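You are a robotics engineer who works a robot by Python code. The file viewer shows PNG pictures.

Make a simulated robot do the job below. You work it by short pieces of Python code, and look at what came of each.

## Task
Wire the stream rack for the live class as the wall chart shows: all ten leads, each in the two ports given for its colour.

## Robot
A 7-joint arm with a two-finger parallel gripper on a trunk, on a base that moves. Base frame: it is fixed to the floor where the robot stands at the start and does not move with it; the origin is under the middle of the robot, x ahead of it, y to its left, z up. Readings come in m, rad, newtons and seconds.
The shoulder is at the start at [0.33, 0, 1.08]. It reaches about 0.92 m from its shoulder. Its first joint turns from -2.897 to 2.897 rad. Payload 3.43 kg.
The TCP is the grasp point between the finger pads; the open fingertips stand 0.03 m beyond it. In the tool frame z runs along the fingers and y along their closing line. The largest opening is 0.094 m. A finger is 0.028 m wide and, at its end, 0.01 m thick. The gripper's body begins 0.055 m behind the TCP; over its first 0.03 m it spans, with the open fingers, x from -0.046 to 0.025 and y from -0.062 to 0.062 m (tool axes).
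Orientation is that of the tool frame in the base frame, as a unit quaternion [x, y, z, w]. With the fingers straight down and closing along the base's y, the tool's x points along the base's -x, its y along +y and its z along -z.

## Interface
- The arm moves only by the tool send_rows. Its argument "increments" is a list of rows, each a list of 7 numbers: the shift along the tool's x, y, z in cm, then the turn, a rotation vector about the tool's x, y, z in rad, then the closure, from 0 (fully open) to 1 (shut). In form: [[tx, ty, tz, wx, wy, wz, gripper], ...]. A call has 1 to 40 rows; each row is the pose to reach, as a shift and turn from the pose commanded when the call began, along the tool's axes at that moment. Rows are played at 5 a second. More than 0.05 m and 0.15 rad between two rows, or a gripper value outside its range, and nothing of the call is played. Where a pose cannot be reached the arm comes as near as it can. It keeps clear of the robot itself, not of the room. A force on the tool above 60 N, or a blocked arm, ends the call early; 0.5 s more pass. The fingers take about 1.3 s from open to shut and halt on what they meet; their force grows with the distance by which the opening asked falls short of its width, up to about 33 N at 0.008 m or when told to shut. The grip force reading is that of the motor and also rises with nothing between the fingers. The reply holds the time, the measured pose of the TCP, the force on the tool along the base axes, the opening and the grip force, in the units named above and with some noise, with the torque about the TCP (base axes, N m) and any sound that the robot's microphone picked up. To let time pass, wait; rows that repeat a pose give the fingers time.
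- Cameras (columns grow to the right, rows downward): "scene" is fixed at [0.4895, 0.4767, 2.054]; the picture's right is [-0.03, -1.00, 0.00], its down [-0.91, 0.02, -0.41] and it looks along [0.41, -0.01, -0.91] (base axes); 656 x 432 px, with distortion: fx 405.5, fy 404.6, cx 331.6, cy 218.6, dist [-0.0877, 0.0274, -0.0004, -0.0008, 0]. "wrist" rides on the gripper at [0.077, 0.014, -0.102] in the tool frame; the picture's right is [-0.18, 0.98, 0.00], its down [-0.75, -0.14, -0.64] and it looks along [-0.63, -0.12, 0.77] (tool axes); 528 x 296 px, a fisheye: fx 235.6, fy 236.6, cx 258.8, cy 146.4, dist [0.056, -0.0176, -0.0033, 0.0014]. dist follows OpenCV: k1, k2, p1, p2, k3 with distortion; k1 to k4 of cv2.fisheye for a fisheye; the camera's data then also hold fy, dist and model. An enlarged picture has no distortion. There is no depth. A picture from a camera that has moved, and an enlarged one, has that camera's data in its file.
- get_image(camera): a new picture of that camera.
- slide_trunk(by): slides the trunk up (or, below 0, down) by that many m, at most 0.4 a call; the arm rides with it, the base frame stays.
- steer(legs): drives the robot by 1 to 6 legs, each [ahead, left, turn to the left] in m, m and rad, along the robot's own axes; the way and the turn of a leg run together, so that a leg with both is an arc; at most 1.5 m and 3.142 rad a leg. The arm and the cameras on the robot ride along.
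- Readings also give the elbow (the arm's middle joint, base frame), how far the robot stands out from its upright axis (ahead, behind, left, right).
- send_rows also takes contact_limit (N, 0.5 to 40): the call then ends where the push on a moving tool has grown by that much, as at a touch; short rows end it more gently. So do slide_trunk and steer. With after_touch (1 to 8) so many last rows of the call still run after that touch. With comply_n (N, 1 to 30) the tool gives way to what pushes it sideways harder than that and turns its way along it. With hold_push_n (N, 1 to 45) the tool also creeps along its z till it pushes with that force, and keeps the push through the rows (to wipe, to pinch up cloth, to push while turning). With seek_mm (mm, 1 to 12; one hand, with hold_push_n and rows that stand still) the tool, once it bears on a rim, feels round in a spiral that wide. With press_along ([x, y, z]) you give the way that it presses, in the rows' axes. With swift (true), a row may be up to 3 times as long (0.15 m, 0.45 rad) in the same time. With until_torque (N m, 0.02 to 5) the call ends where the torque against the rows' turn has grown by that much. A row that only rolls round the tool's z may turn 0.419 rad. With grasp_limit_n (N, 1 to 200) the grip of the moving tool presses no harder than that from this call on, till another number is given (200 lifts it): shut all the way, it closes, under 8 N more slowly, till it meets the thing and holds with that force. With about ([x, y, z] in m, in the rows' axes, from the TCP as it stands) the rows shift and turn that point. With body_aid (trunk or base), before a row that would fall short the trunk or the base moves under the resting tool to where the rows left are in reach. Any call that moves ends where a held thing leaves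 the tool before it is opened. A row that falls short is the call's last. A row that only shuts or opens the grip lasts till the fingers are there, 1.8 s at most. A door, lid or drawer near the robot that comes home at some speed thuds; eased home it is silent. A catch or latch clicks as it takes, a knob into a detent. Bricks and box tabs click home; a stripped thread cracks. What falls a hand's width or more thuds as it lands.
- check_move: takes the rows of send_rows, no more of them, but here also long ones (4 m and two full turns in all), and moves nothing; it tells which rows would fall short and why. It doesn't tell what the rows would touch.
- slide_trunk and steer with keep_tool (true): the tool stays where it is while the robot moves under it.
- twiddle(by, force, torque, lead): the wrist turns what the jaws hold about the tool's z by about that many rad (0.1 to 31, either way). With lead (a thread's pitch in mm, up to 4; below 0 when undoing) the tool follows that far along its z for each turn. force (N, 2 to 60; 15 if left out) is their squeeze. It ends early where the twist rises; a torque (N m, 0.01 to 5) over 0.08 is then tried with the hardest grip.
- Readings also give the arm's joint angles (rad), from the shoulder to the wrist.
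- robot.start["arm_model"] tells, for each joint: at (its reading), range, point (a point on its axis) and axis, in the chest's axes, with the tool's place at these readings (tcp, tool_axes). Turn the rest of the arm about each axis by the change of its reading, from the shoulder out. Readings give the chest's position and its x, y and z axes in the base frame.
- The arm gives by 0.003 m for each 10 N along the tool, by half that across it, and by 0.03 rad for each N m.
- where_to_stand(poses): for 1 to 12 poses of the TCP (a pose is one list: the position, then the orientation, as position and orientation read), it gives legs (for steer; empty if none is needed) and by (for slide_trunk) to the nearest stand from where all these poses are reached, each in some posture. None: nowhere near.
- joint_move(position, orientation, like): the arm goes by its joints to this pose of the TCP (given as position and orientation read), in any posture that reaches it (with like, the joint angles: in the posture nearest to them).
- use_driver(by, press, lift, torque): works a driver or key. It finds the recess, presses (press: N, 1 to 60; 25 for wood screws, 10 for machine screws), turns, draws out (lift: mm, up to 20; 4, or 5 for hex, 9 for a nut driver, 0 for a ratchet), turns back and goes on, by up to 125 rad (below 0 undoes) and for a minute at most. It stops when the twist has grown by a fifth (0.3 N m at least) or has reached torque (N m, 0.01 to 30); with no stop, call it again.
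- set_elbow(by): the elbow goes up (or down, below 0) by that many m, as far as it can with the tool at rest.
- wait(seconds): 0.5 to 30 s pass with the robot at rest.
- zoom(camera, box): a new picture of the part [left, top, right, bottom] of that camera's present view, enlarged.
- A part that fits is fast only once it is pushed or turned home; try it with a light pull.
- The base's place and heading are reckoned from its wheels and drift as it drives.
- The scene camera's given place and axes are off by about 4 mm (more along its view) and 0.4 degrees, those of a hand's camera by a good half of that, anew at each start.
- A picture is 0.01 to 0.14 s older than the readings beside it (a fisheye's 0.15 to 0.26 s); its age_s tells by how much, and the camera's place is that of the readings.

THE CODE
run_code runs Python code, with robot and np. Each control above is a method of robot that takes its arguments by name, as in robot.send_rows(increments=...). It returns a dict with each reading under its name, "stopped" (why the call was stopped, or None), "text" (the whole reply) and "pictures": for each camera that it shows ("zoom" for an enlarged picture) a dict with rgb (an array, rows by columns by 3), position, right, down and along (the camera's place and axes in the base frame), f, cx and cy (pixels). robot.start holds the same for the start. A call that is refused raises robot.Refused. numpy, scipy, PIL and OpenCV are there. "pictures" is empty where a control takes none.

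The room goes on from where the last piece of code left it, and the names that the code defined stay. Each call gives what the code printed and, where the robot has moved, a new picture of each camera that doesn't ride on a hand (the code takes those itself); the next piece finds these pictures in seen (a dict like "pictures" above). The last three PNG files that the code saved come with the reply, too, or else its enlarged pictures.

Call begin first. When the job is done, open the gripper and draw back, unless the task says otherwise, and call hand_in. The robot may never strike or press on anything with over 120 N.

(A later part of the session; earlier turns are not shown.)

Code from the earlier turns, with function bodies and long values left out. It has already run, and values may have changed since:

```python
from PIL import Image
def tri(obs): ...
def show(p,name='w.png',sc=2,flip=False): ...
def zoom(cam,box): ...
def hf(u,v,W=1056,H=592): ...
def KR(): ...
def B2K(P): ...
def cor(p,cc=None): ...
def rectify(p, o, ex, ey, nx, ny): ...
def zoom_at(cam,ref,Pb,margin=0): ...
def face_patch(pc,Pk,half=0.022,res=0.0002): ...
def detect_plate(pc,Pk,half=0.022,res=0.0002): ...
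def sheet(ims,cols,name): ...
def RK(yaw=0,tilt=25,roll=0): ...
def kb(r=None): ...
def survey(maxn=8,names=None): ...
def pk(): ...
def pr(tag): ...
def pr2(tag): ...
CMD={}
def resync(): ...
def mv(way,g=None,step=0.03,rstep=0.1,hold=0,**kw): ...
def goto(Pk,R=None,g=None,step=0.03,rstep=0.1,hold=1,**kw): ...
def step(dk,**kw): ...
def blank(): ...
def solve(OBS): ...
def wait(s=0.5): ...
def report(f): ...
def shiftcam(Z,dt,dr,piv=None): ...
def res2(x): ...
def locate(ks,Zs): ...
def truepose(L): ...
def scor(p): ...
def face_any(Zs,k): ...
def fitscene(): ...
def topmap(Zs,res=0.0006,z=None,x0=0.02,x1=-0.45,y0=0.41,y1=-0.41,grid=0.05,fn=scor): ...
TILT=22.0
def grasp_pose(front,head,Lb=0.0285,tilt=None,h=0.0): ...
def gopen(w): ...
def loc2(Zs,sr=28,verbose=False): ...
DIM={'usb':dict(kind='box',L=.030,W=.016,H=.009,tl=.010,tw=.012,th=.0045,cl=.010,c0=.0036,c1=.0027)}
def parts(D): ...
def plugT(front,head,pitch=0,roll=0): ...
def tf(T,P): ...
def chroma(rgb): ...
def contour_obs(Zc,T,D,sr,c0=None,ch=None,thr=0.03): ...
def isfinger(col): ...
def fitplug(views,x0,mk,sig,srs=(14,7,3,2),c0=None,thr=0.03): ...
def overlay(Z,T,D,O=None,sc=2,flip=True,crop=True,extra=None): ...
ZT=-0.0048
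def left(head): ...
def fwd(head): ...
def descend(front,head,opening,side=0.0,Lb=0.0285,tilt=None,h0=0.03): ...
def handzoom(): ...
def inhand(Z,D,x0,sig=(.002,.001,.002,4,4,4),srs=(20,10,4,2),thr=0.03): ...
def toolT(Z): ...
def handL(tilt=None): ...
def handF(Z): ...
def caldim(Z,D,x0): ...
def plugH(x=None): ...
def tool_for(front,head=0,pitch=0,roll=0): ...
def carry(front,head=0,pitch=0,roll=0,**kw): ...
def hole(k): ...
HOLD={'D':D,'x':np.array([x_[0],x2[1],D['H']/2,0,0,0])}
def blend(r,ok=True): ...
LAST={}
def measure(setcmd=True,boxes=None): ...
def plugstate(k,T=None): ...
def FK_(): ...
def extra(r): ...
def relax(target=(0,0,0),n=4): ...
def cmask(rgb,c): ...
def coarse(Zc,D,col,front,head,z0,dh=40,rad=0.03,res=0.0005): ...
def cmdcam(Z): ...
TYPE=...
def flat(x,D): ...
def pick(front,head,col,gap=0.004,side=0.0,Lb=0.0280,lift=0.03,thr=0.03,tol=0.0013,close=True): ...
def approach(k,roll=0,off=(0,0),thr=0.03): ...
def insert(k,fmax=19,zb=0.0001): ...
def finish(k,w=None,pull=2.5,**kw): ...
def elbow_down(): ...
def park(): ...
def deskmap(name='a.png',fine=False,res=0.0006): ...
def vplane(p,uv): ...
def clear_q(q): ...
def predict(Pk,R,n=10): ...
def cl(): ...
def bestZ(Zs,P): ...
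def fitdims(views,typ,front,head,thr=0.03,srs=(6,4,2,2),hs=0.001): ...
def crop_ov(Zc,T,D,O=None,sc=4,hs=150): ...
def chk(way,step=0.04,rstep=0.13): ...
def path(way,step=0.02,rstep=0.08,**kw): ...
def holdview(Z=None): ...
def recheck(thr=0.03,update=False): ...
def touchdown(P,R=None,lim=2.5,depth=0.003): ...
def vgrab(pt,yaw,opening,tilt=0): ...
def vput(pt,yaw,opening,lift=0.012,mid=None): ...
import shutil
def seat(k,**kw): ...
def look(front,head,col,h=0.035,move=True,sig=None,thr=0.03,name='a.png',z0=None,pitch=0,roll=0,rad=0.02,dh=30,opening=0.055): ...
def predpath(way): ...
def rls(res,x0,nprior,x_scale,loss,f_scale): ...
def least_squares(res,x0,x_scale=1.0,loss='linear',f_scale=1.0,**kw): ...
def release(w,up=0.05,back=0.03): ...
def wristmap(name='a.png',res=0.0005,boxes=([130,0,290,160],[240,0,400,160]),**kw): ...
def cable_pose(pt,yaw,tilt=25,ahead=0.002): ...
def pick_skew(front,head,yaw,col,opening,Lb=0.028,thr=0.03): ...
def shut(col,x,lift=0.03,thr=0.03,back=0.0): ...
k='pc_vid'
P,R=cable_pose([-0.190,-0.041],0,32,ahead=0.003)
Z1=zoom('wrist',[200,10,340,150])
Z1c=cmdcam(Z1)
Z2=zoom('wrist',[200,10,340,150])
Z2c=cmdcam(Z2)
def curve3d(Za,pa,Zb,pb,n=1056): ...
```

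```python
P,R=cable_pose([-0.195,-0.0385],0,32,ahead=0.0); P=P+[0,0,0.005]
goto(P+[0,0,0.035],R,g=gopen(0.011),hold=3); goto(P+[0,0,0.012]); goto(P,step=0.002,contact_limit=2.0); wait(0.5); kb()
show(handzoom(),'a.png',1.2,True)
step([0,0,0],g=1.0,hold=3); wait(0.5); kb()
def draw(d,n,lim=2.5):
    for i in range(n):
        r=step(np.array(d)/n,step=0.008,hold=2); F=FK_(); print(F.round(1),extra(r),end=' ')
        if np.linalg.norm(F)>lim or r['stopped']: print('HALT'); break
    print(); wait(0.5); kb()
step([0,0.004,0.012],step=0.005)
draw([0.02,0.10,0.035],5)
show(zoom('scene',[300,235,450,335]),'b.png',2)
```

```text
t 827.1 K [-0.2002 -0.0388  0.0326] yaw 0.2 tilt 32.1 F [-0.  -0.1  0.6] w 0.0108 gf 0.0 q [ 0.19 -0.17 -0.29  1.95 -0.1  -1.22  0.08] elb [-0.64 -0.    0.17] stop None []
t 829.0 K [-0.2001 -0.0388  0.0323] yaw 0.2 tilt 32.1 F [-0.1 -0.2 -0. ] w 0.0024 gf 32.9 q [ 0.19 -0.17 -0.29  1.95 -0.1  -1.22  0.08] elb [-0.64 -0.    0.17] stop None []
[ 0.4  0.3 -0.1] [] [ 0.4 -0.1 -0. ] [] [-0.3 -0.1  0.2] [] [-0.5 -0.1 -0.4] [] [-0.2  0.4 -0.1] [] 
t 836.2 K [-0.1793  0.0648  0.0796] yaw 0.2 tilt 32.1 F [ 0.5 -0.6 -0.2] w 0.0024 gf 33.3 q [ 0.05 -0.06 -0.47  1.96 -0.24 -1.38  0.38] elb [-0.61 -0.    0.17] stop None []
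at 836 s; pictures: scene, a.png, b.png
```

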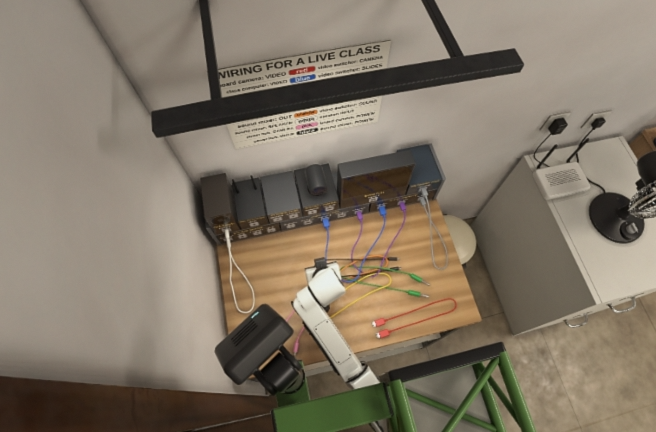

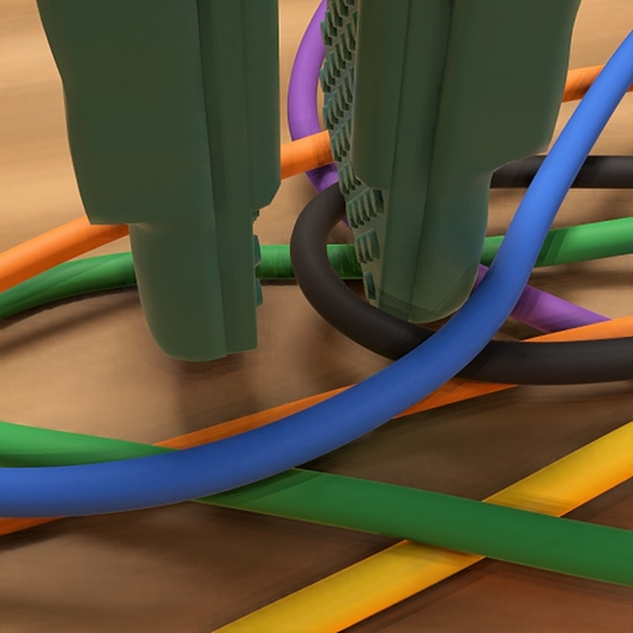

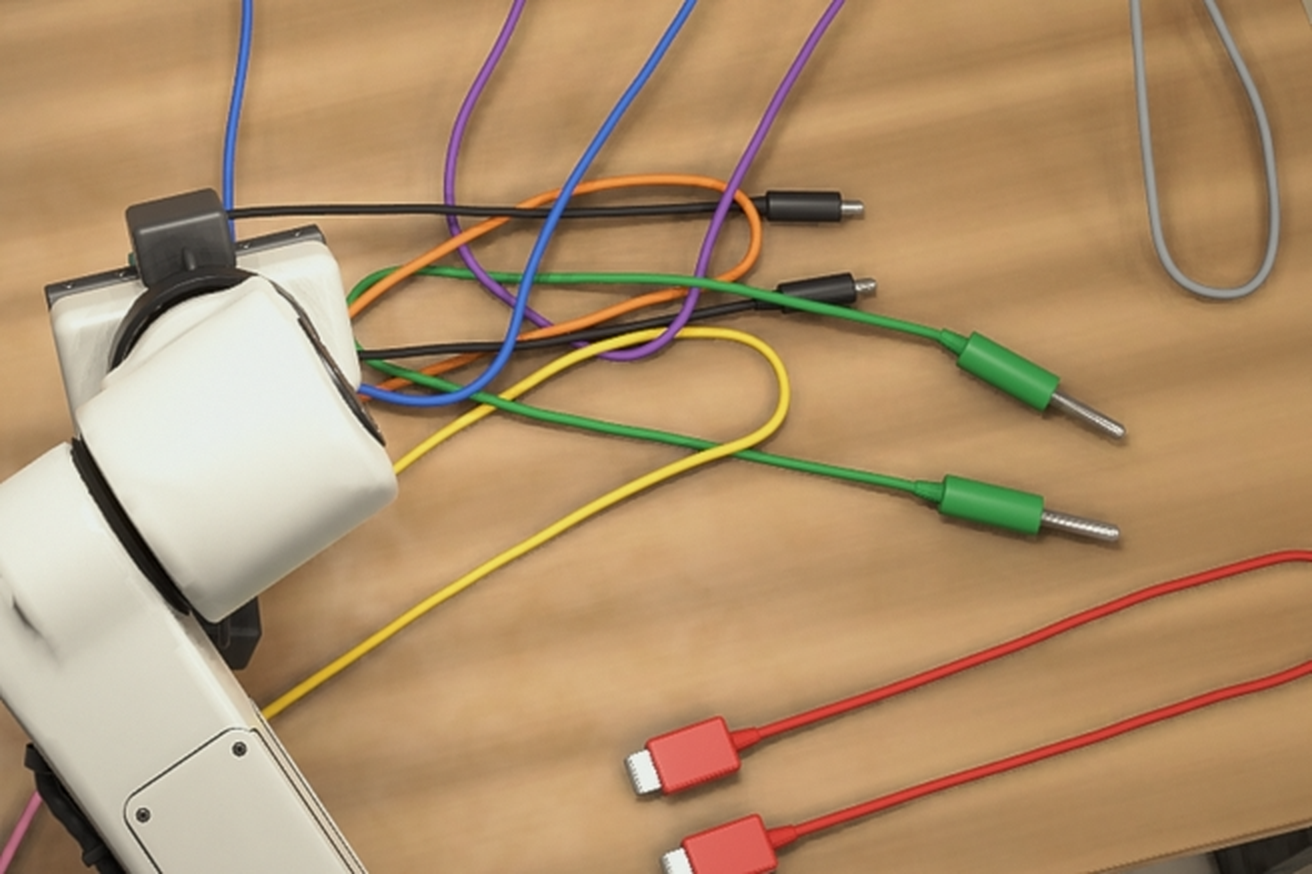

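```python
draw([0.0,0.095,0.04],6)
show(zoom('scene',[300,235,450,335]),'b.png',2)
```

```text
[ 0.2  0.1 -0.4] [] [0.1 0.1 0. ] [] [-0.3 -0.2 -0. ] [] [-0.4 -0.3  0.2] [] [-0.3 -0.1 -0.2] [] [-0.3  0.1 -0.3] [] 
t 843.3 K [-0.1803  0.161   0.1192] yaw 0.2 tilt 32.1 F [ 0.1 -0.3 -0.6] w 0.0024 gf 32.7 q [-0.09  0.07 -0.6   1.93 -0.31 -1.54  0.64] elb [-0.56  0.01  0.18] stop None []
at 843 s; pictures: scene, b.png
```

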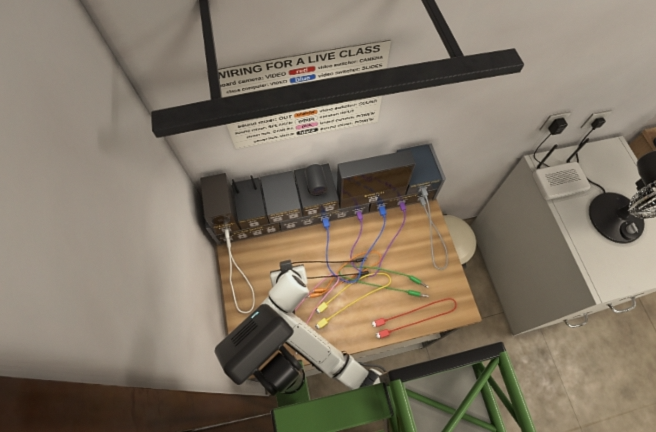

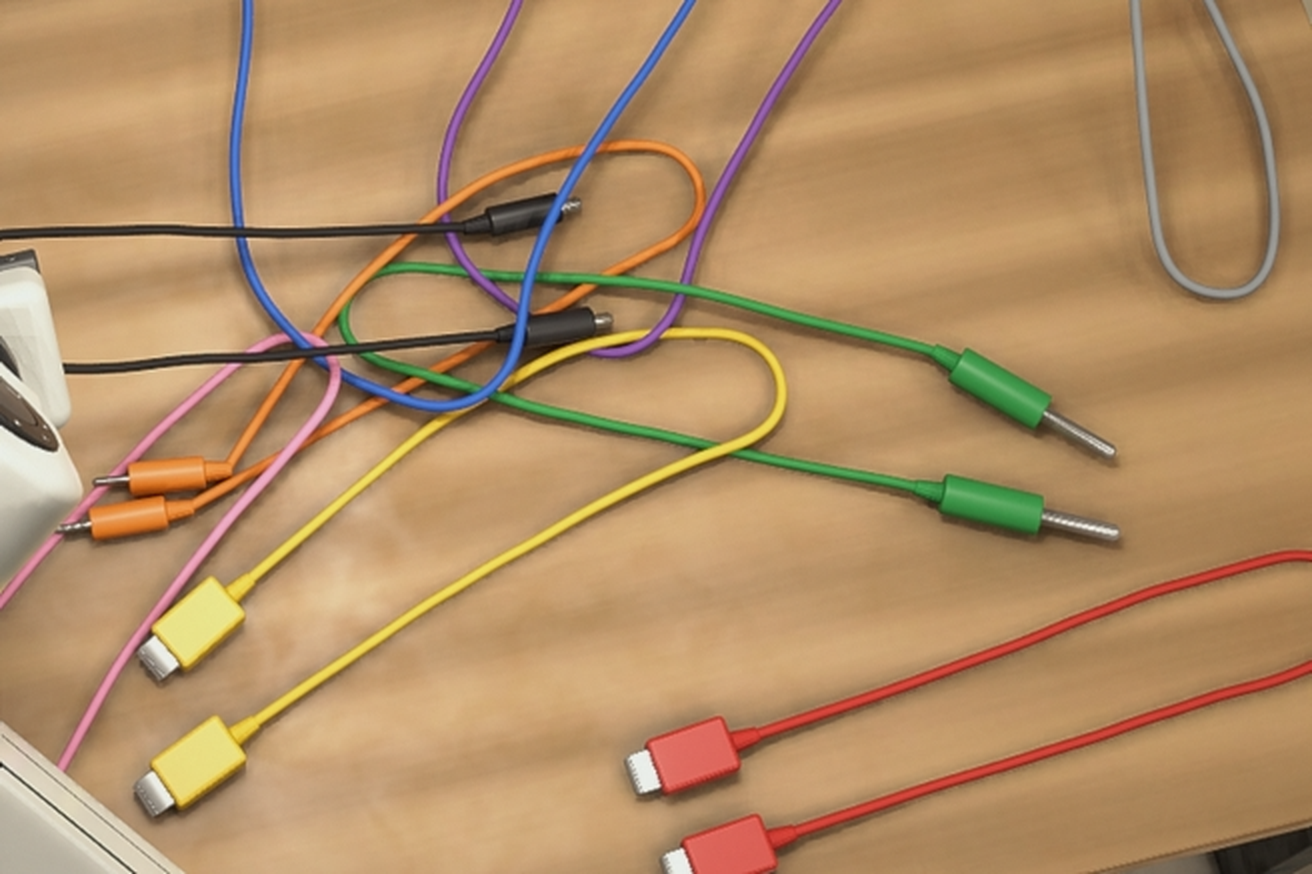

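```python
draw([0.005,0.035,0.04],2)
way=[([-0.17,0.185,0.26],RK(10,40)),([-0.16,0.18,0.37],RK(35,50)),([-0.125,0.19,0.37],RK(90,45))]
c=chk(way); print(c); predpath(way)
if 'every' in c[0]:
    path(way,step=0.012); wait(1.5); kb()
show(zoom('scene',[230,190,400,330]),'b.png',1.6)
```

```text
[-0.3 -0.2 -0.6] [] [-0.2  0.1  0.2] [] 
t 846.4 K [-0.1728  0.1961  0.1604] yaw 0.2 tilt 32.1 F [-0.1 -0.4 -0.5] w 0.0023 gf 32.9 q [-0.16  0.18 -0.64  1.94 -0.29 -1.68  0.71] elb [-0.52  0.02  0.18] stop None []
('every row is in reach', 15)
   [-0.17   0.185  0.26 ] [-0.13  0.24 -0.63  2.17 -0.24 -1.77  0.49] 0.0 [0.105 0.141 0.302 0.114]
   [-0.16  0.18  0.37] [-0.03  0.4  -0.55  2.39  0.19 -1.83  0.16] 0.0 [0.141 0.157 0.303 0.122]
   [-0.125  0.19   0.37 ] [ 0.12  0.68 -0.41  2.    1.16 -1.96 -0.49] 0.0 [0.222 0.188 0.322 0.147]
t 855.7 K [-0.1241  0.1896  0.37  ] yaw 90.1 tilt 45.4 F [ 0.1 -0.3 -0.3] w 0.0023 gf 33.2 q [ 0.35  0.75 -0.7   2.    1.28 -1.79 -0.43] elb [-0.35 -0.09  0.29] stop None []
at 856 s; pictures: scene, b.png
```

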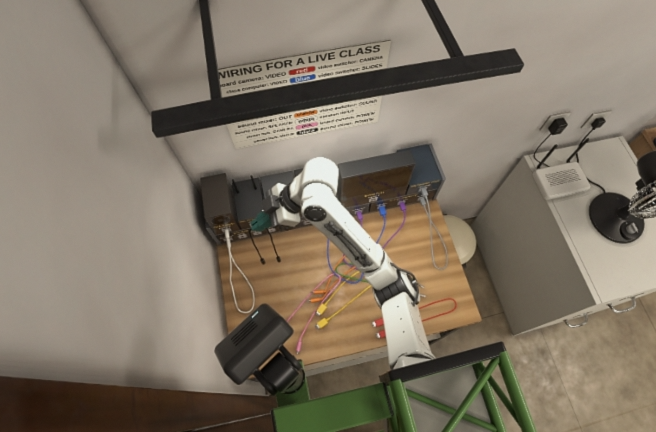

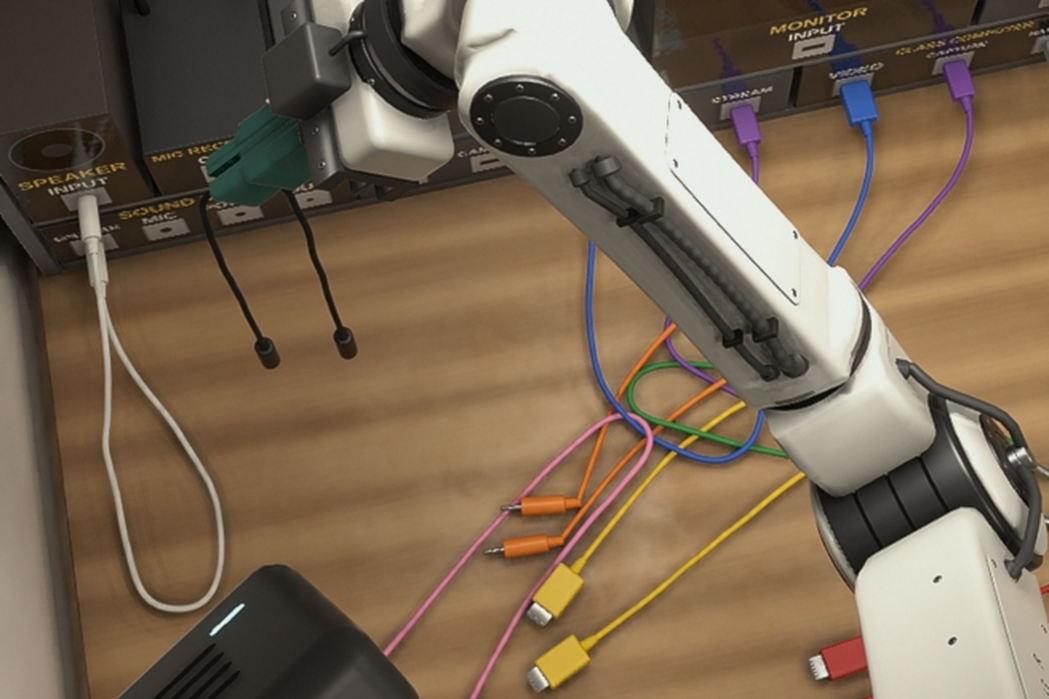

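```python
way=[([-0.095,0.18,0.335],RK(90,45)),([-0.125,0.18,0.295],RK(90,43)),([-0.19,0.18,0.24],RK(90,40)),([-0.27,0.185,0.168],RK(90,36)),([-0.325,0.19,0.085],RK(90,32)),([-0.335,0.19,0.05],RK(90,32))]
c=chk(way); print(c); predpath(way)
if 'every' in c[0]:
    path(way,step=0.01); wait(0.5); kb()
    step([0,0,0],g=gopen(0.02),hold=3); wait(0.5); step([0,0,0.05],step=0.012); park(); deskmap()
```

```text
('every row is in reach', 14)
   [-0.095  0.18   0.335] [ 0.36  0.74 -0.72  1.88  1.25 -1.74 -0.56] 0.0 [0.286 0.233 0.411 0.22 ]
   [-0.125  0.18   0.295] [ 0.4   0.63 -0.78  1.97  1.16 -1.76 -0.57] 0.0 [0.282 0.239 0.408 0.19 ]
   [-0.19  0.18  0.24] [ 0.48  0.4  -0.88  2.14  0.99 -1.83 -0.61] 0.0 [0.27  0.236 0.392 0.143]
   [-0.27   0.185  0.168] [ 0.58  0.06 -1.    2.25  0.66 -1.91 -0.81] 0.0 [0.243 0.227 0.336 0.105]
   [-0.325  0.19   0.085] [ 0.56 -0.23 -0.94  2.17  0.35 -1.82 -1.11] 0.0 [0.215 0.218 0.279 0.103]
   [-0.335  0.19   0.05 ] [ 0.56 -0.29 -0.89  2.1   0.31 -1.74 -1.2 ] 0.0 [0.214 0.218 0.27  0.109]
t 867.7 K [-0.3354  0.1893  0.0494] yaw 90.0 tilt 32.1 F [-0.4  0.2  0.4] w 0.0023 gf 32.9 q [ 0.55 -0.29 -0.89  2.1   0.32 -1.74 -1.2 ] elb [-0.67  0.05  0.18] stop None []
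at 876 s; pictures: scene, a.png
```

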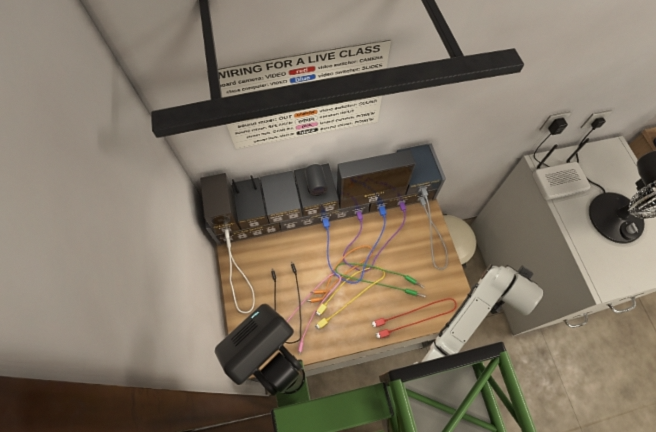

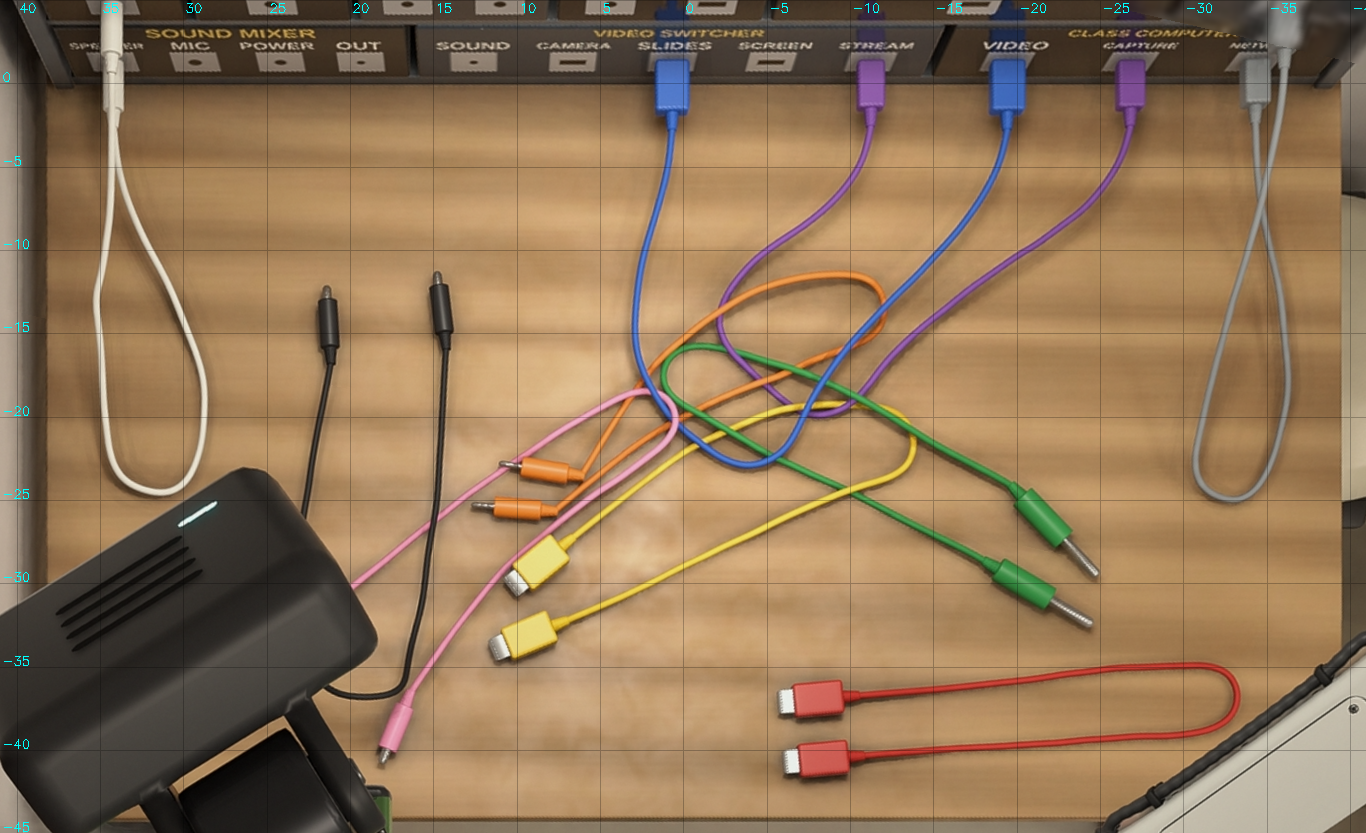

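```python
goto([-0.22,-0.05,0.15],RK(0,28),step=0.04,rstep=0.13,g=gopen(0.05)); goto([-0.17,0.2,0.12],RK(3,TILT),step=0.04)
xl=look([-0.129,0.214],3,'black',rad=0.012,name='b.png',thr=0.025)
x_,q,mk,O=fitdims([LAST['look'],bestZ(LAST['map'][1:],[-0.14,0.214,0])],'dc',xl[:2],xl[3],thr=0.025); print(x_,q)
DIM['dc'].update(L=x_[3],W=x_[4],H=x_[4],b=.0006)
pick(x_[:2],x_[2],'black',gap=0.004,close=False,thr=0.025)
Z,x=LAST['pre']; D=DIM['dc']
x_,q,d,im=caldim(Z,D,[x[0],x[1],x[3]]); print(x_,q)
```

```text
look score 0.56 front [-0.1298  0.2146] z-flat -0.1 mm head/pitch/roll [ 3.7  1.8 -0. ] (117, 0.49, 0.88)
[-0.13    0.2146  3.3321  0.0282  0.0118  0.012   0.004   0.0028 -0.0003 -0.0009] (140, 0.16, 0.93)
t 887.5 K [-0.1543  0.2127  0.0277] yaw 3.5 tilt 22.0 F [-0.2 -0.3  1.3] w 0.0192 gf 0.1 q [ 0.21  0.3  -1.14  1.57 -0.01 -1.45  0.87] elb [-0.48 -0.01  0.2 ] stop None []
above touch height by [ 0.0019 -0.0004 -0.0006]
astride [28.  -0.3  5.9] [-0.1 -0.2 -0. ] (106, 0.4, 0.75)
[ 0.028  -0.0003  0.0385  0.0282  0.0119  0.0118  0.01    0.0042  0.0027  0.0007] (106, 0.46, 0.78)
at 887 s; pictures: scene, b.png, a.png
```

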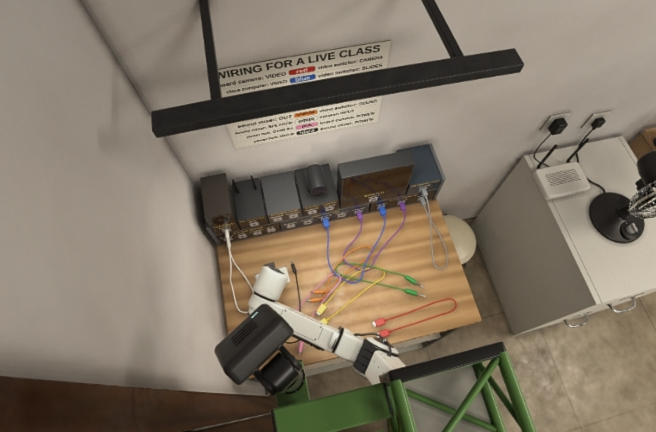

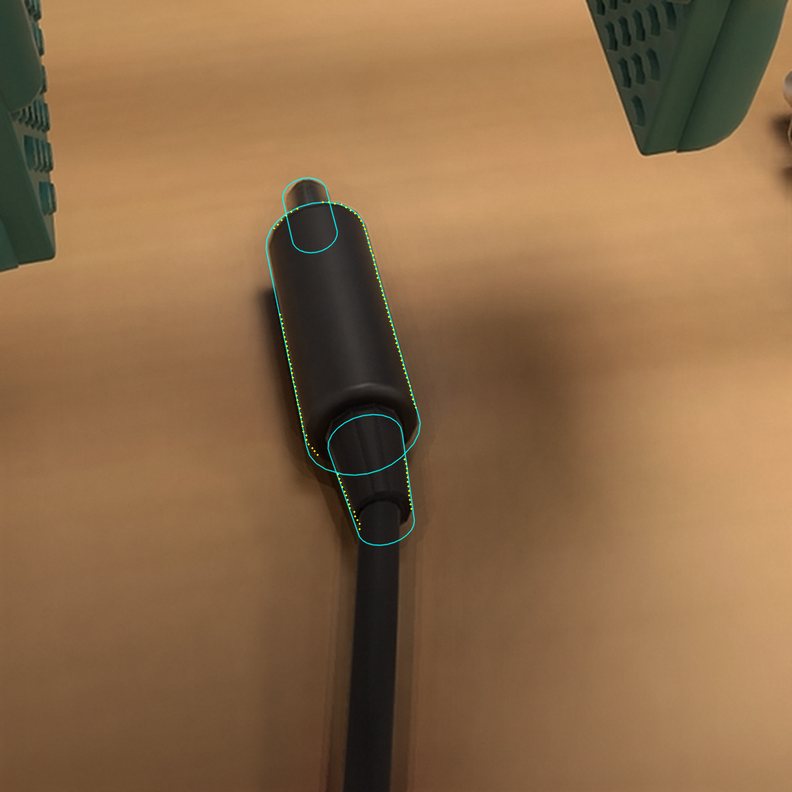

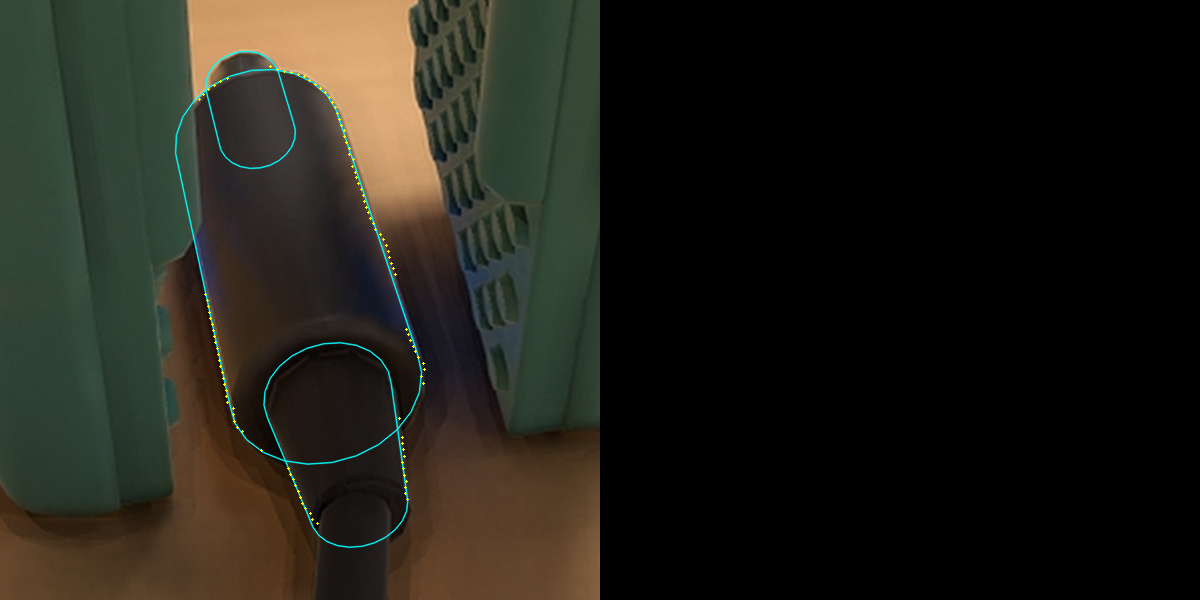

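```python
DIM['dc']=dict(DIM['jack'],tl=0.008,tw=0.0055)
def shut(col,x,lift=0.03,thr=0.03,back=0.0):
    D=DIM[TYPE[col]]
    step([0,0,0],g=1.0,hold=3); wait(0.6); kb()
    f=KR().T@CMD['R']@handL()[:3,0]
    if back: step(-f*back+[0,0,0.003],step=0.005,hold=0)
    step([0,0,lift],step=0.01); wait(0.6); kb()
    Z=handzoom(); x2,q,im=inhand(Z,D,[x[0],-0.0006,D['H']/2,0,0,0],sig=(.0006,.0004,.00003,.4,.7,.3),srs=(8,5,3,2),thr=thr)
    print('held',(x2[:3]*1000).round(1),x2[3:].round(1),q); LAST['held']=(Z,x2)
    HOLD['D']=D; HOLD['x']=np.array([x[0]+np.clip(x2[0]-x[0],-.0005,.0005),np.clip(x2[1],-.0008,-.0004),D['H']/2,0,0,0]); HOLD['col']=col
    return holdview(Z)
im=shut('black',x,thr=0.025)
carry([-0.07,0.235,0.035],0,step=0.012)
k='mx_pow'; approach(k,thr=0.025); cl()
```

```text
t 889.6 K [-0.1543  0.2128  0.0277] yaw 3.5 tilt 22.0 F [ 0.  -0.6  1.4] w 0.0103 gf 33.5 q [ 0.21  0.3  -1.13  1.57 -0.01 -1.45  0.87] elb [-0.48 -0.01  0.2 ] stop None []
t 891.4 K [-0.1557  0.2133  0.057 ] yaw 3.5 tilt 22.0 F [ 0.2 -0.1  0.2] w 0.0103 gf 33.1 q [ 0.21  0.32 -1.12  1.65 -0.   -1.53  0.86] elb [-0.48 -0.01  0.2 ] stop None []
held [27.9 -0.7  6. ] [ 0.2 -0.5  0. ] (58, 0.27, 0.78)
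  tip-hole mm [-14.63  -0.33   0.23] gap 22.63 head/pitch/roll [-0.  -0.1  0.2] fix (14, ['mx_mic', 'mx_out', 'mx_spk', 'sw_snd']) 0.018 F [-0.4  0.2  0.2]
  in hand [28.3 -1.   6. ] [-0.3  0.2 -0. ] (42, 0.28, 0.74)
  tip-hole mm [-3.11 -0.41  0.37] gap 11.11 head/pitch/roll [-0.   0.3  0.1] fix (12, ['mx_mic', 'mx_out', 'mx_spk', 'sw_snd']) 0.022 F [ 0.2 -0.2  0.1]
  tip-hole mm [-1.19  0.22 -0.85] gap 9.19 head/pitch/roll [-0.1 -0.3 -0.3] fix (12, ['mx_mic', 'mx_out', 'sw_snd']) 0.023 F [ 0.3  0.3 -0.4]
  tip-hole mm [-1.36 -0.61  0.44] gap 9.36 head/pitch/roll [-0.1  0.3  0.1] fix (11, ['mx_mic', 'mx_out', 'sw_snd']) 0.016 F [-0.3 -0.  -0. ]
  tip-hole mm [-2.19 -0.28 -0.21] gap 10.19 head/pitch/roll [-0.  -0.2  0.2] fix (12, ['mx_mic', 'mx_out', 'mx_spk', 'sw_snd']) 0.022 F [ 0.2  0.2 -0.1]
clear wrist/body/elbow/elbow-z [0.07  0.096 0.297 0.196]
at 900 s; pictures: scene, a.png
```

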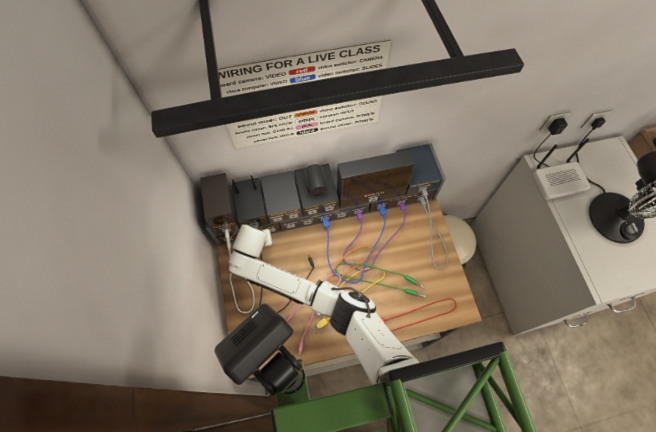

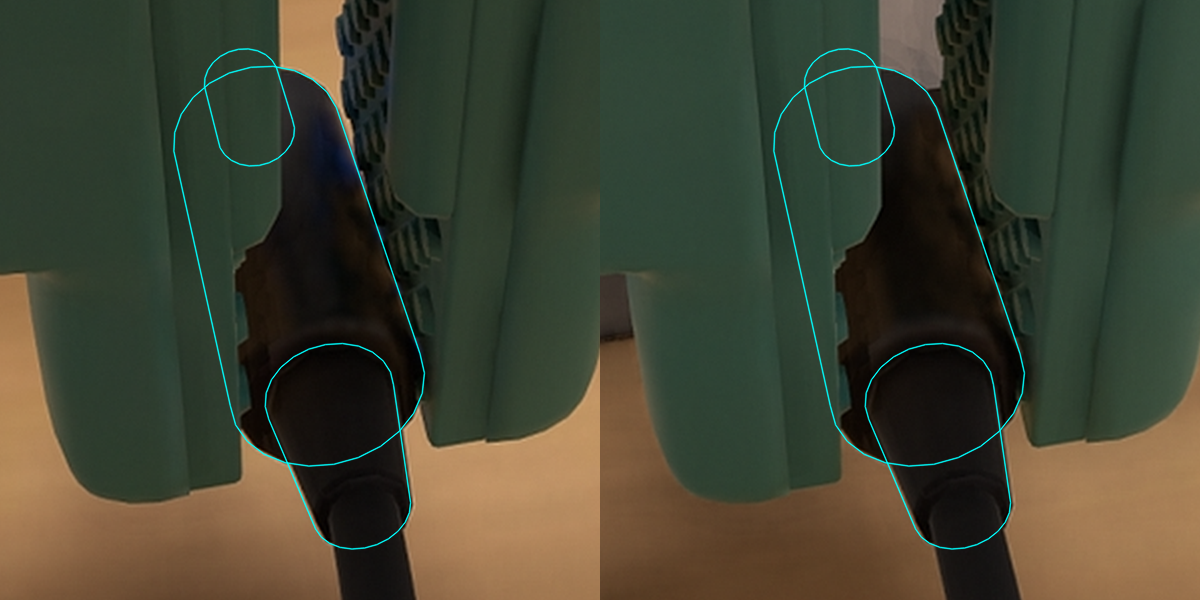

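```python
def side_map(name='a.png',box=(225,205,375,305),**kw):
    Zs=zoom('scene',list(box)); LAST['smap']=Zs; Image.fromarray(topmap([Zs],res=0.0005,**kw)).save(name)
if seat(k):
    goto([-0.16,0.0,0.14],RK(0,28),step=0.04); goto([-0.2,-0.15,0.14],step=0.04); wait(0.5)
    side_map(y1=-0.1,x0=0.03,x1=-0.36)
```

```text
tip-hole mm [ 3.56  0.13 -0.75] gap 4.44 head/pitch/roll [-0.1 -0.8  0.1] fix (11, ['mx_mic', 'mx_out']) 0.015 F [-7.5 -0.8 -0.8]
  log [[-0.6, 0.2, -1.4], [-2.5, -0.6, -1.1], [-4.3, 0.4, -1.4], [-4.6, 0.9, -1.5], [-7.8, -0.9, -0.6], [-10.4, -1.5, 1.7], [-12.2, -1.7, 2.3], ([-9.4, -0.6, 1.7], ['heard: snap']), [-11.0, -1.4, 1.8], [-13.3, -2.6, 2.9], [-15.9, -2.7, 3.6], [-18.0, -2.6, 4.1], [-20.4, -2.7, 4.4]]
  tip-hole mm [ 9.44  0.14 -1.09] gap -1.44 head/pitch/roll [-0.  -1.5  0.1] fix (12, ['mx_mic', 'mx_out']) 0.013 F [-20.1  -1.7   4.4]
  in hand [27.8 -1.2  6. ] [-0.7  1.   0. ] (34, 0.25, 0.74)
(['heard: snap'], np.float64(0.001439869046998759))
  relaxed [ 2.5 -0.1  0.9] []
  relaxed [ 2.5 -0.1  0.9] []
  tip-hole mm [ 9.55  0.11 -0.55] gap -1.55 head/pitch/roll [-0.1 -0.1  0.2] fix (12, ['mx_mic', 'mx_out']) 0.016 F [ 2.6 -0.4  1.1]
  relaxed [-1.1 -0.1 -2.2] []
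t 925.3 K [-0.0237  0.24    0.0557] yaw -0.1 tilt 21.7 F [ 0.  -0.2 -0.1] w 0.0207 gf 0.0 q [-0.07  0.7  -1.01  1.1   0.27 -1.3   0.97] elb [-0.36  0.03  0.27] stop None []
t 927.9 K [-0.0527  0.2402  0.1043] yaw -0.1 tilt 21.5 F [ 0.3 -0.2  0.3] w 0.0207 gf 0.1 q [ 0.01  0.65 -1.02  1.36  0.24 -1.51  0.98] elb [-0.38  0.01  0.26] stop None []
at 932 s; pictures: scene, b.png, a.png
```

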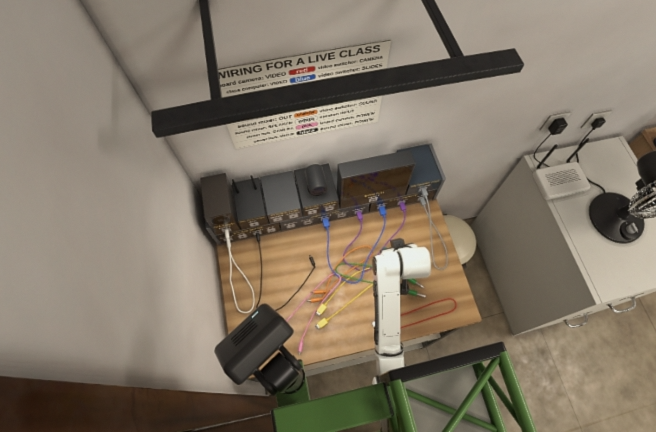

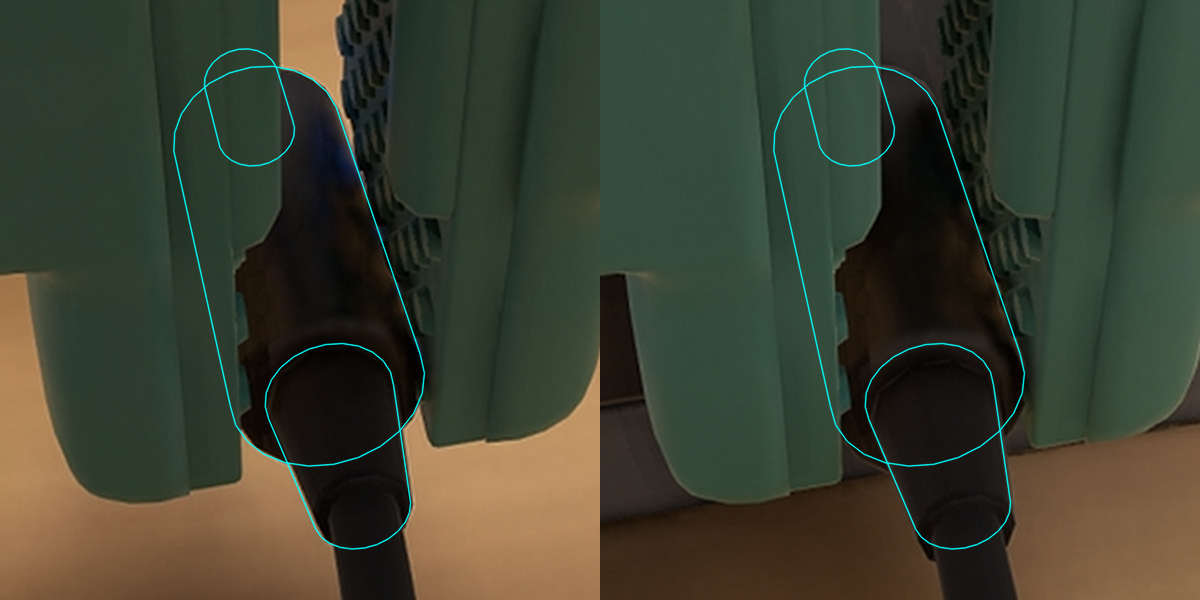

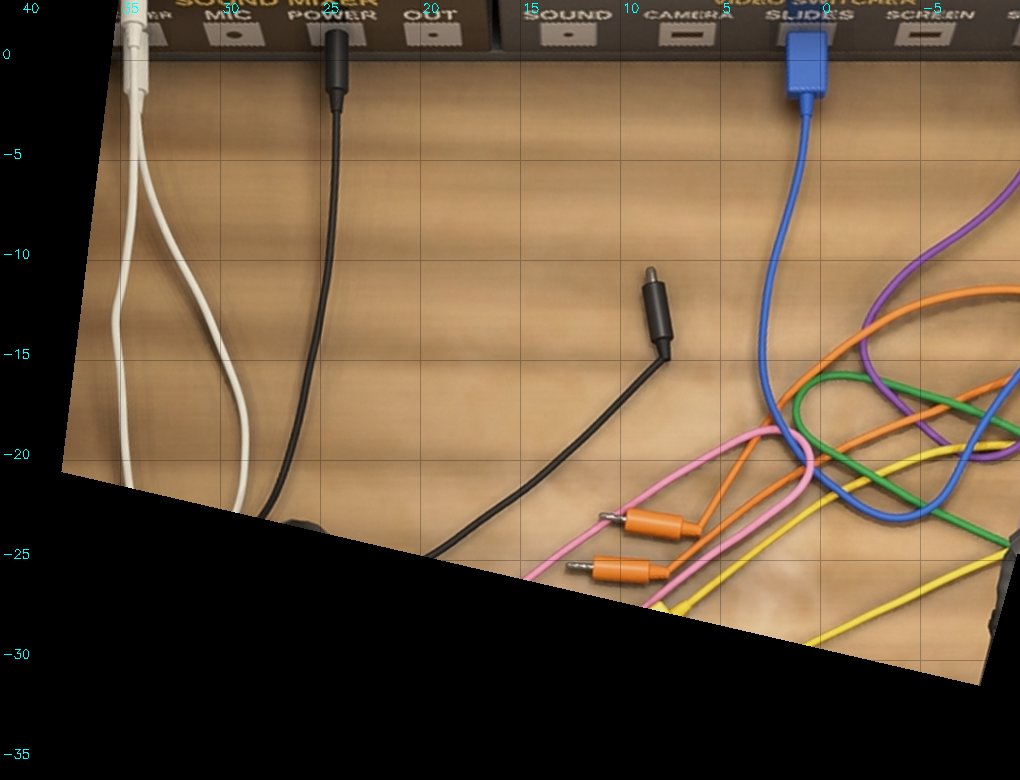

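```python
goto([-0.15,0.06,0.12],RK(10,TILT),step=0.04,g=gopen(0.045))
xl=look([-0.111,0.084],10,'black',rad=0.012,name='b.png',thr=0.025)
fr,hd=flat(xl,DIM['dc']); pick(fr,hd,'black',gap=0.004,thr=0.025,Lb=0.029); shutil.copy('a.png','c.png')
path([tool_for([-0.10,0.12,0.08],0,5),tool_for([-0.06,0.162,0.11],0)],step=0.012)
k='hub_mix'; approach(k,thr=0.025)
```

```text
look score 0.66 front [-0.113   0.0839] z-flat -0.1 mm head/pitch/roll [ 9.9 -1.4 -0. ] (116, 0.24, 0.92)
t 939.4 K [-0.1391  0.0779  0.028 ] yaw 9.7 tilt 22.0 F [-0.4  0.   1.3] w 0.0192 gf 0.1 q [ 0.57  0.16 -1.05  1.7   0.02 -1.41  0.33] elb [-0.54 -0.03  0.18] stop None []
above touch height by [ 0.0007 -0.0013 -0.0003]
astride [29.4  0.8  6. ] [0.4 0.4 0. ] (99, 0.43, 0.74)
t 941.7 K [-0.1405  0.0794  0.0287] yaw 9.7 tilt 22.0 F [-0.1 -0.5  0.9] w 0.0106 gf 32.6 q [ 0.57  0.15 -1.05  1.7   0.01 -1.41  0.33] elb [-0.54 -0.03  0.18] stop None []
t 943.6 K [-0.1401  0.0785  0.0564] yaw 9.7 tilt 22.0 F [ 0.  -0.1 -0.2] w 0.0106 gf 32.9 q [ 0.56  0.17 -1.04  1.78  0.03 -1.5   0.34] elb [-0.53 -0.03  0.18] stop None []
held [29.9 -0.4  6. ] [ 0.6 -0.9 -0. ] (49, 0.28, 0.88)
  tip-hole mm [-14.72   0.71  -0.69] gap 22.72 head/pitch/roll [ 0.   0.2 -0.1] fix (46, ['cam_pow', 'hub_cam', 'mic_out', 'mx_out', 'mx_pow', 'sw_cam', 'sw_snd']) 0.018 F [ 0.1 -0.4 -0.2]
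  in hand [29.   0.6  6. ] [-1.1  3.1 -0. ] (14, 0.49, 0.57)
  tip-hole mm [-2.63  0.47  0.74] gap 10.63 head/pitch/roll [-0.   0.2 -0.1] fix (48, ['cam_pow', 'hub_cam', 'mic_out', 'mx_out', 'mx_pow', 'sw_cam', 'sw_snd']) 0.015 F [-0.2  0.  -0.7]
  tip-hole mm [-1.85 -0.36 -0.36] gap 9.85 head/pitch/roll [-0.  -0.2  0.5] fix (48, ['cam_pow', 'hub_cam', 'mic_out', 'mx_out', 'mx_pow', 'sw_cam', 'sw_snd']) 0.014 F [-0.2  0.2 -0.1]
  tip-hole mm [-1.26 -0.5  -0.15] gap 9.26 head/pitch/roll [-0.   0.1 -0.1] fix (48, ['cam_pow', 'hub_cam', 'mic_out', 'mx_out', 'mx_pow', 'sw_cam', 'sw_snd']) 0.012 F [ 0.1 -0.1 -0.2]
  tip-hole mm [-0.9   0.28  0.27] gap 8.90 head/pitch/roll [-0.1  0.1 -0.2] fix (47, ['cam_pow', 'hub_cam', 'mic_out', 'mx_out', 'mx_pow', 'sw_cam', 'sw_snd']) 0.015 F [-0.2 -0.4 -0.2]
at 953 s; pictures: scene, b.png, c.png, a.png
```

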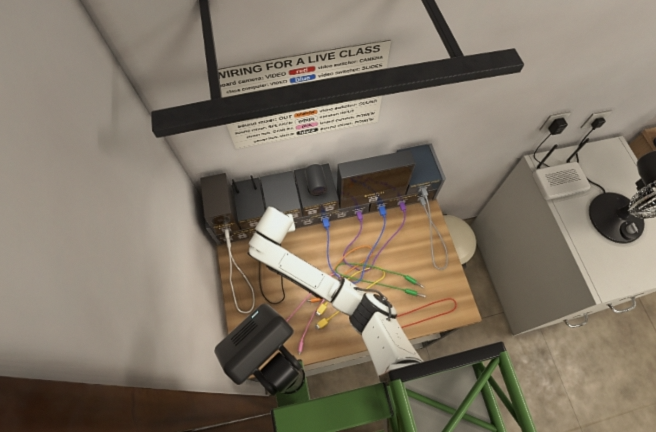

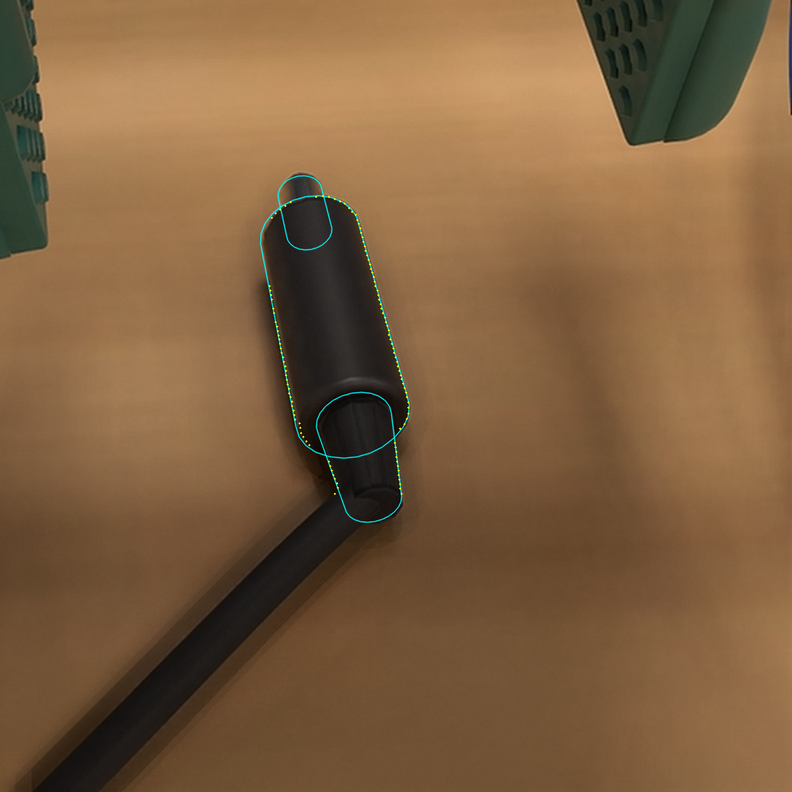

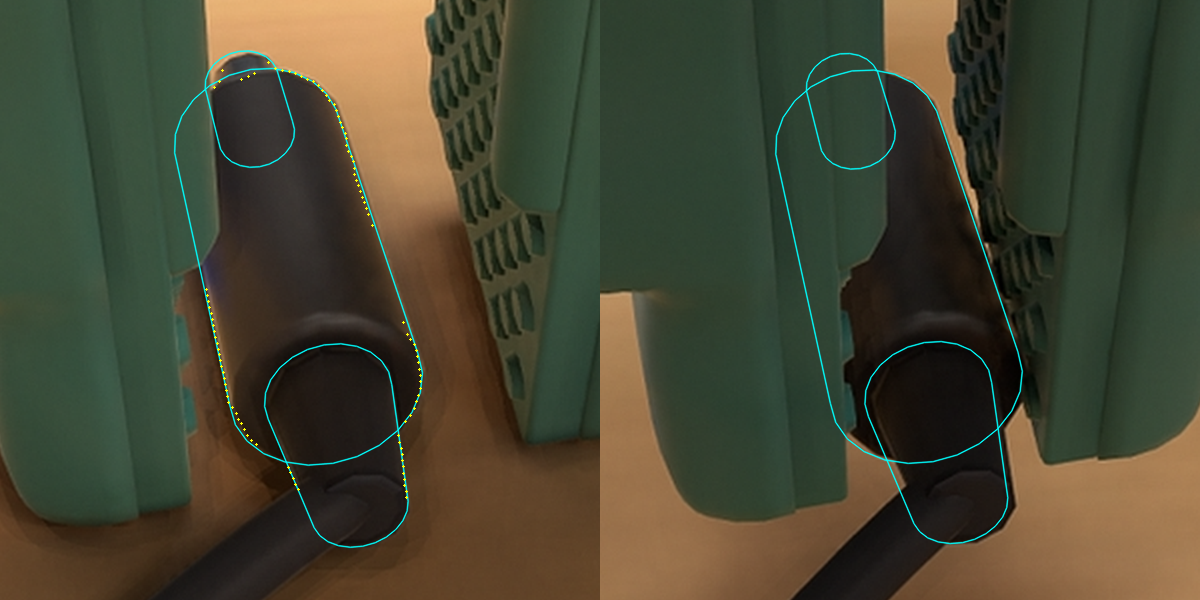

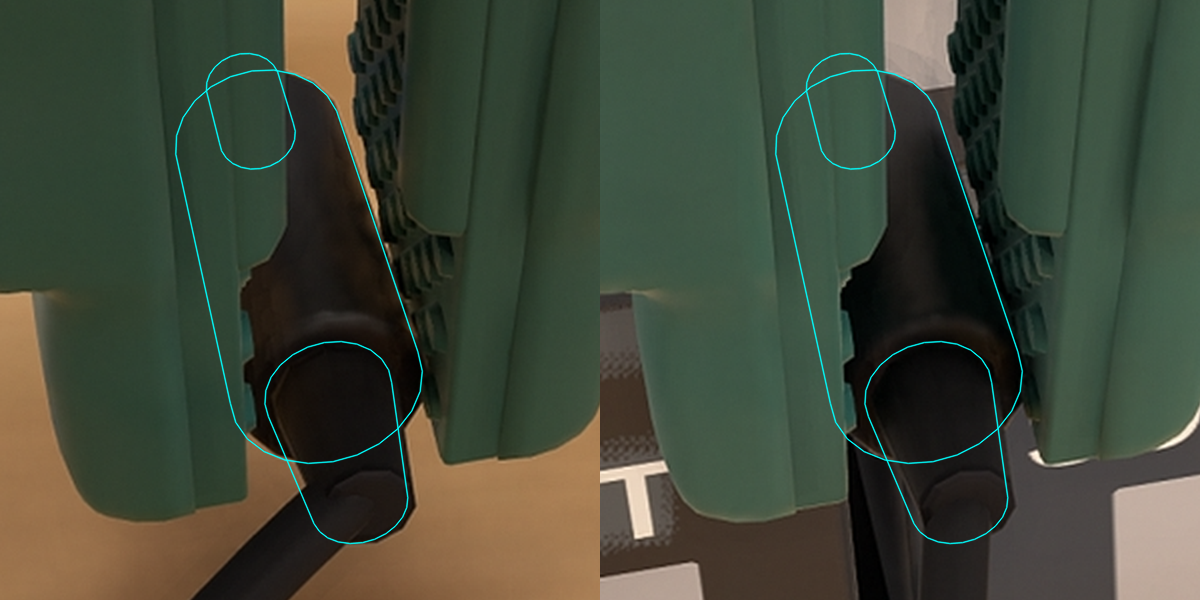

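```python
if seat(k):
    park(); deskmap(); show(zoom('scene',[300,245,430,332]),'c.png',2)
```

```text
tip-hole mm [2.93 0.33 0.22] gap 5.07 head/pitch/roll [-0.  -0.3 -0.2] fix (45, ['cam_pow', 'hub_cam', 'mic_out', 'mx_out', 'mx_pow', 'sw_cam', 'sw_snd']) 0.015 F [-6.6 -1.6  1.6]
  log [[-1.1, -0.3, 1.1], [-2.7, 0.3, 1.5], [-3.6, 0.4, 1.6], [-6.6, -2.0, 1.8], [-8.4, -2.0, 1.9], [-10.8, -2.1, 2.5], [-10.9, -2.1, 2.2], ([-9.0, -1.8, 2.0], ['heard: snap']), [-10.2, -2.1, 2.0], [-14.1, -1.0, 3.2], [-17.3, -2.5, 3.5], [-20.2, -2.7, 4.2]]
  tip-hole mm [ 8.76  0.56 -0.38] gap -0.76 head/pitch/roll [ 0.1 -1.1 -0.4] fix (44, ['hub_cam', 'mic_out', 'mx_out', 'mx_pow', 'sw_cam', 'sw_snd']) 0.015 F [-19.7  -2.8   4.4]
  in hand [30.4  0.1  6. ] [ 0.8 -2.8 -0. ] (14, 0.58, 0.57)
(['heard: snap'], np.float64(0.000762284448920349))
  relaxed [-0.6  0.5  1. ] []
  relaxed [ 3.9  1.2 -1.5] []
  tip-hole mm [ 8.67  0.48 -0.25] gap -0.67 head/pitch/roll [ 0.3 -0.1  0.1] fix (44, ['hub_cam', 'mic_out', 'mx_out', 'mx_pow', 'sw_cam', 'sw_snd']) 0.015 F [ 4.1  2.1 -1.5]
  relaxed [-0.4 -0.  -0.9] []
t 977.7 K [-0.0268  0.1626  0.1288] yaw 0.2 tilt 21.7 F [ 0.   0.4 -0. ] w 0.0218 gf 0.1 q [ 0.15  0.63 -0.96  1.44  0.24 -1.55  0.81] elb [-0.37 -0.02  0.26] stop None []
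t 980.3 K [-0.0572  0.1634  0.1795] yaw 0.2 tilt 21.7 F [ 0.1  0.2 -0.1] w 0.0218 gf 0.2 q [ 0.18  0.61 -0.96  1.66  0.24 -1.73  0.82] elb [-0.39 -0.03  0.25] stop None []
at 985 s; pictures: scene, b.png, a.png, c.png
```

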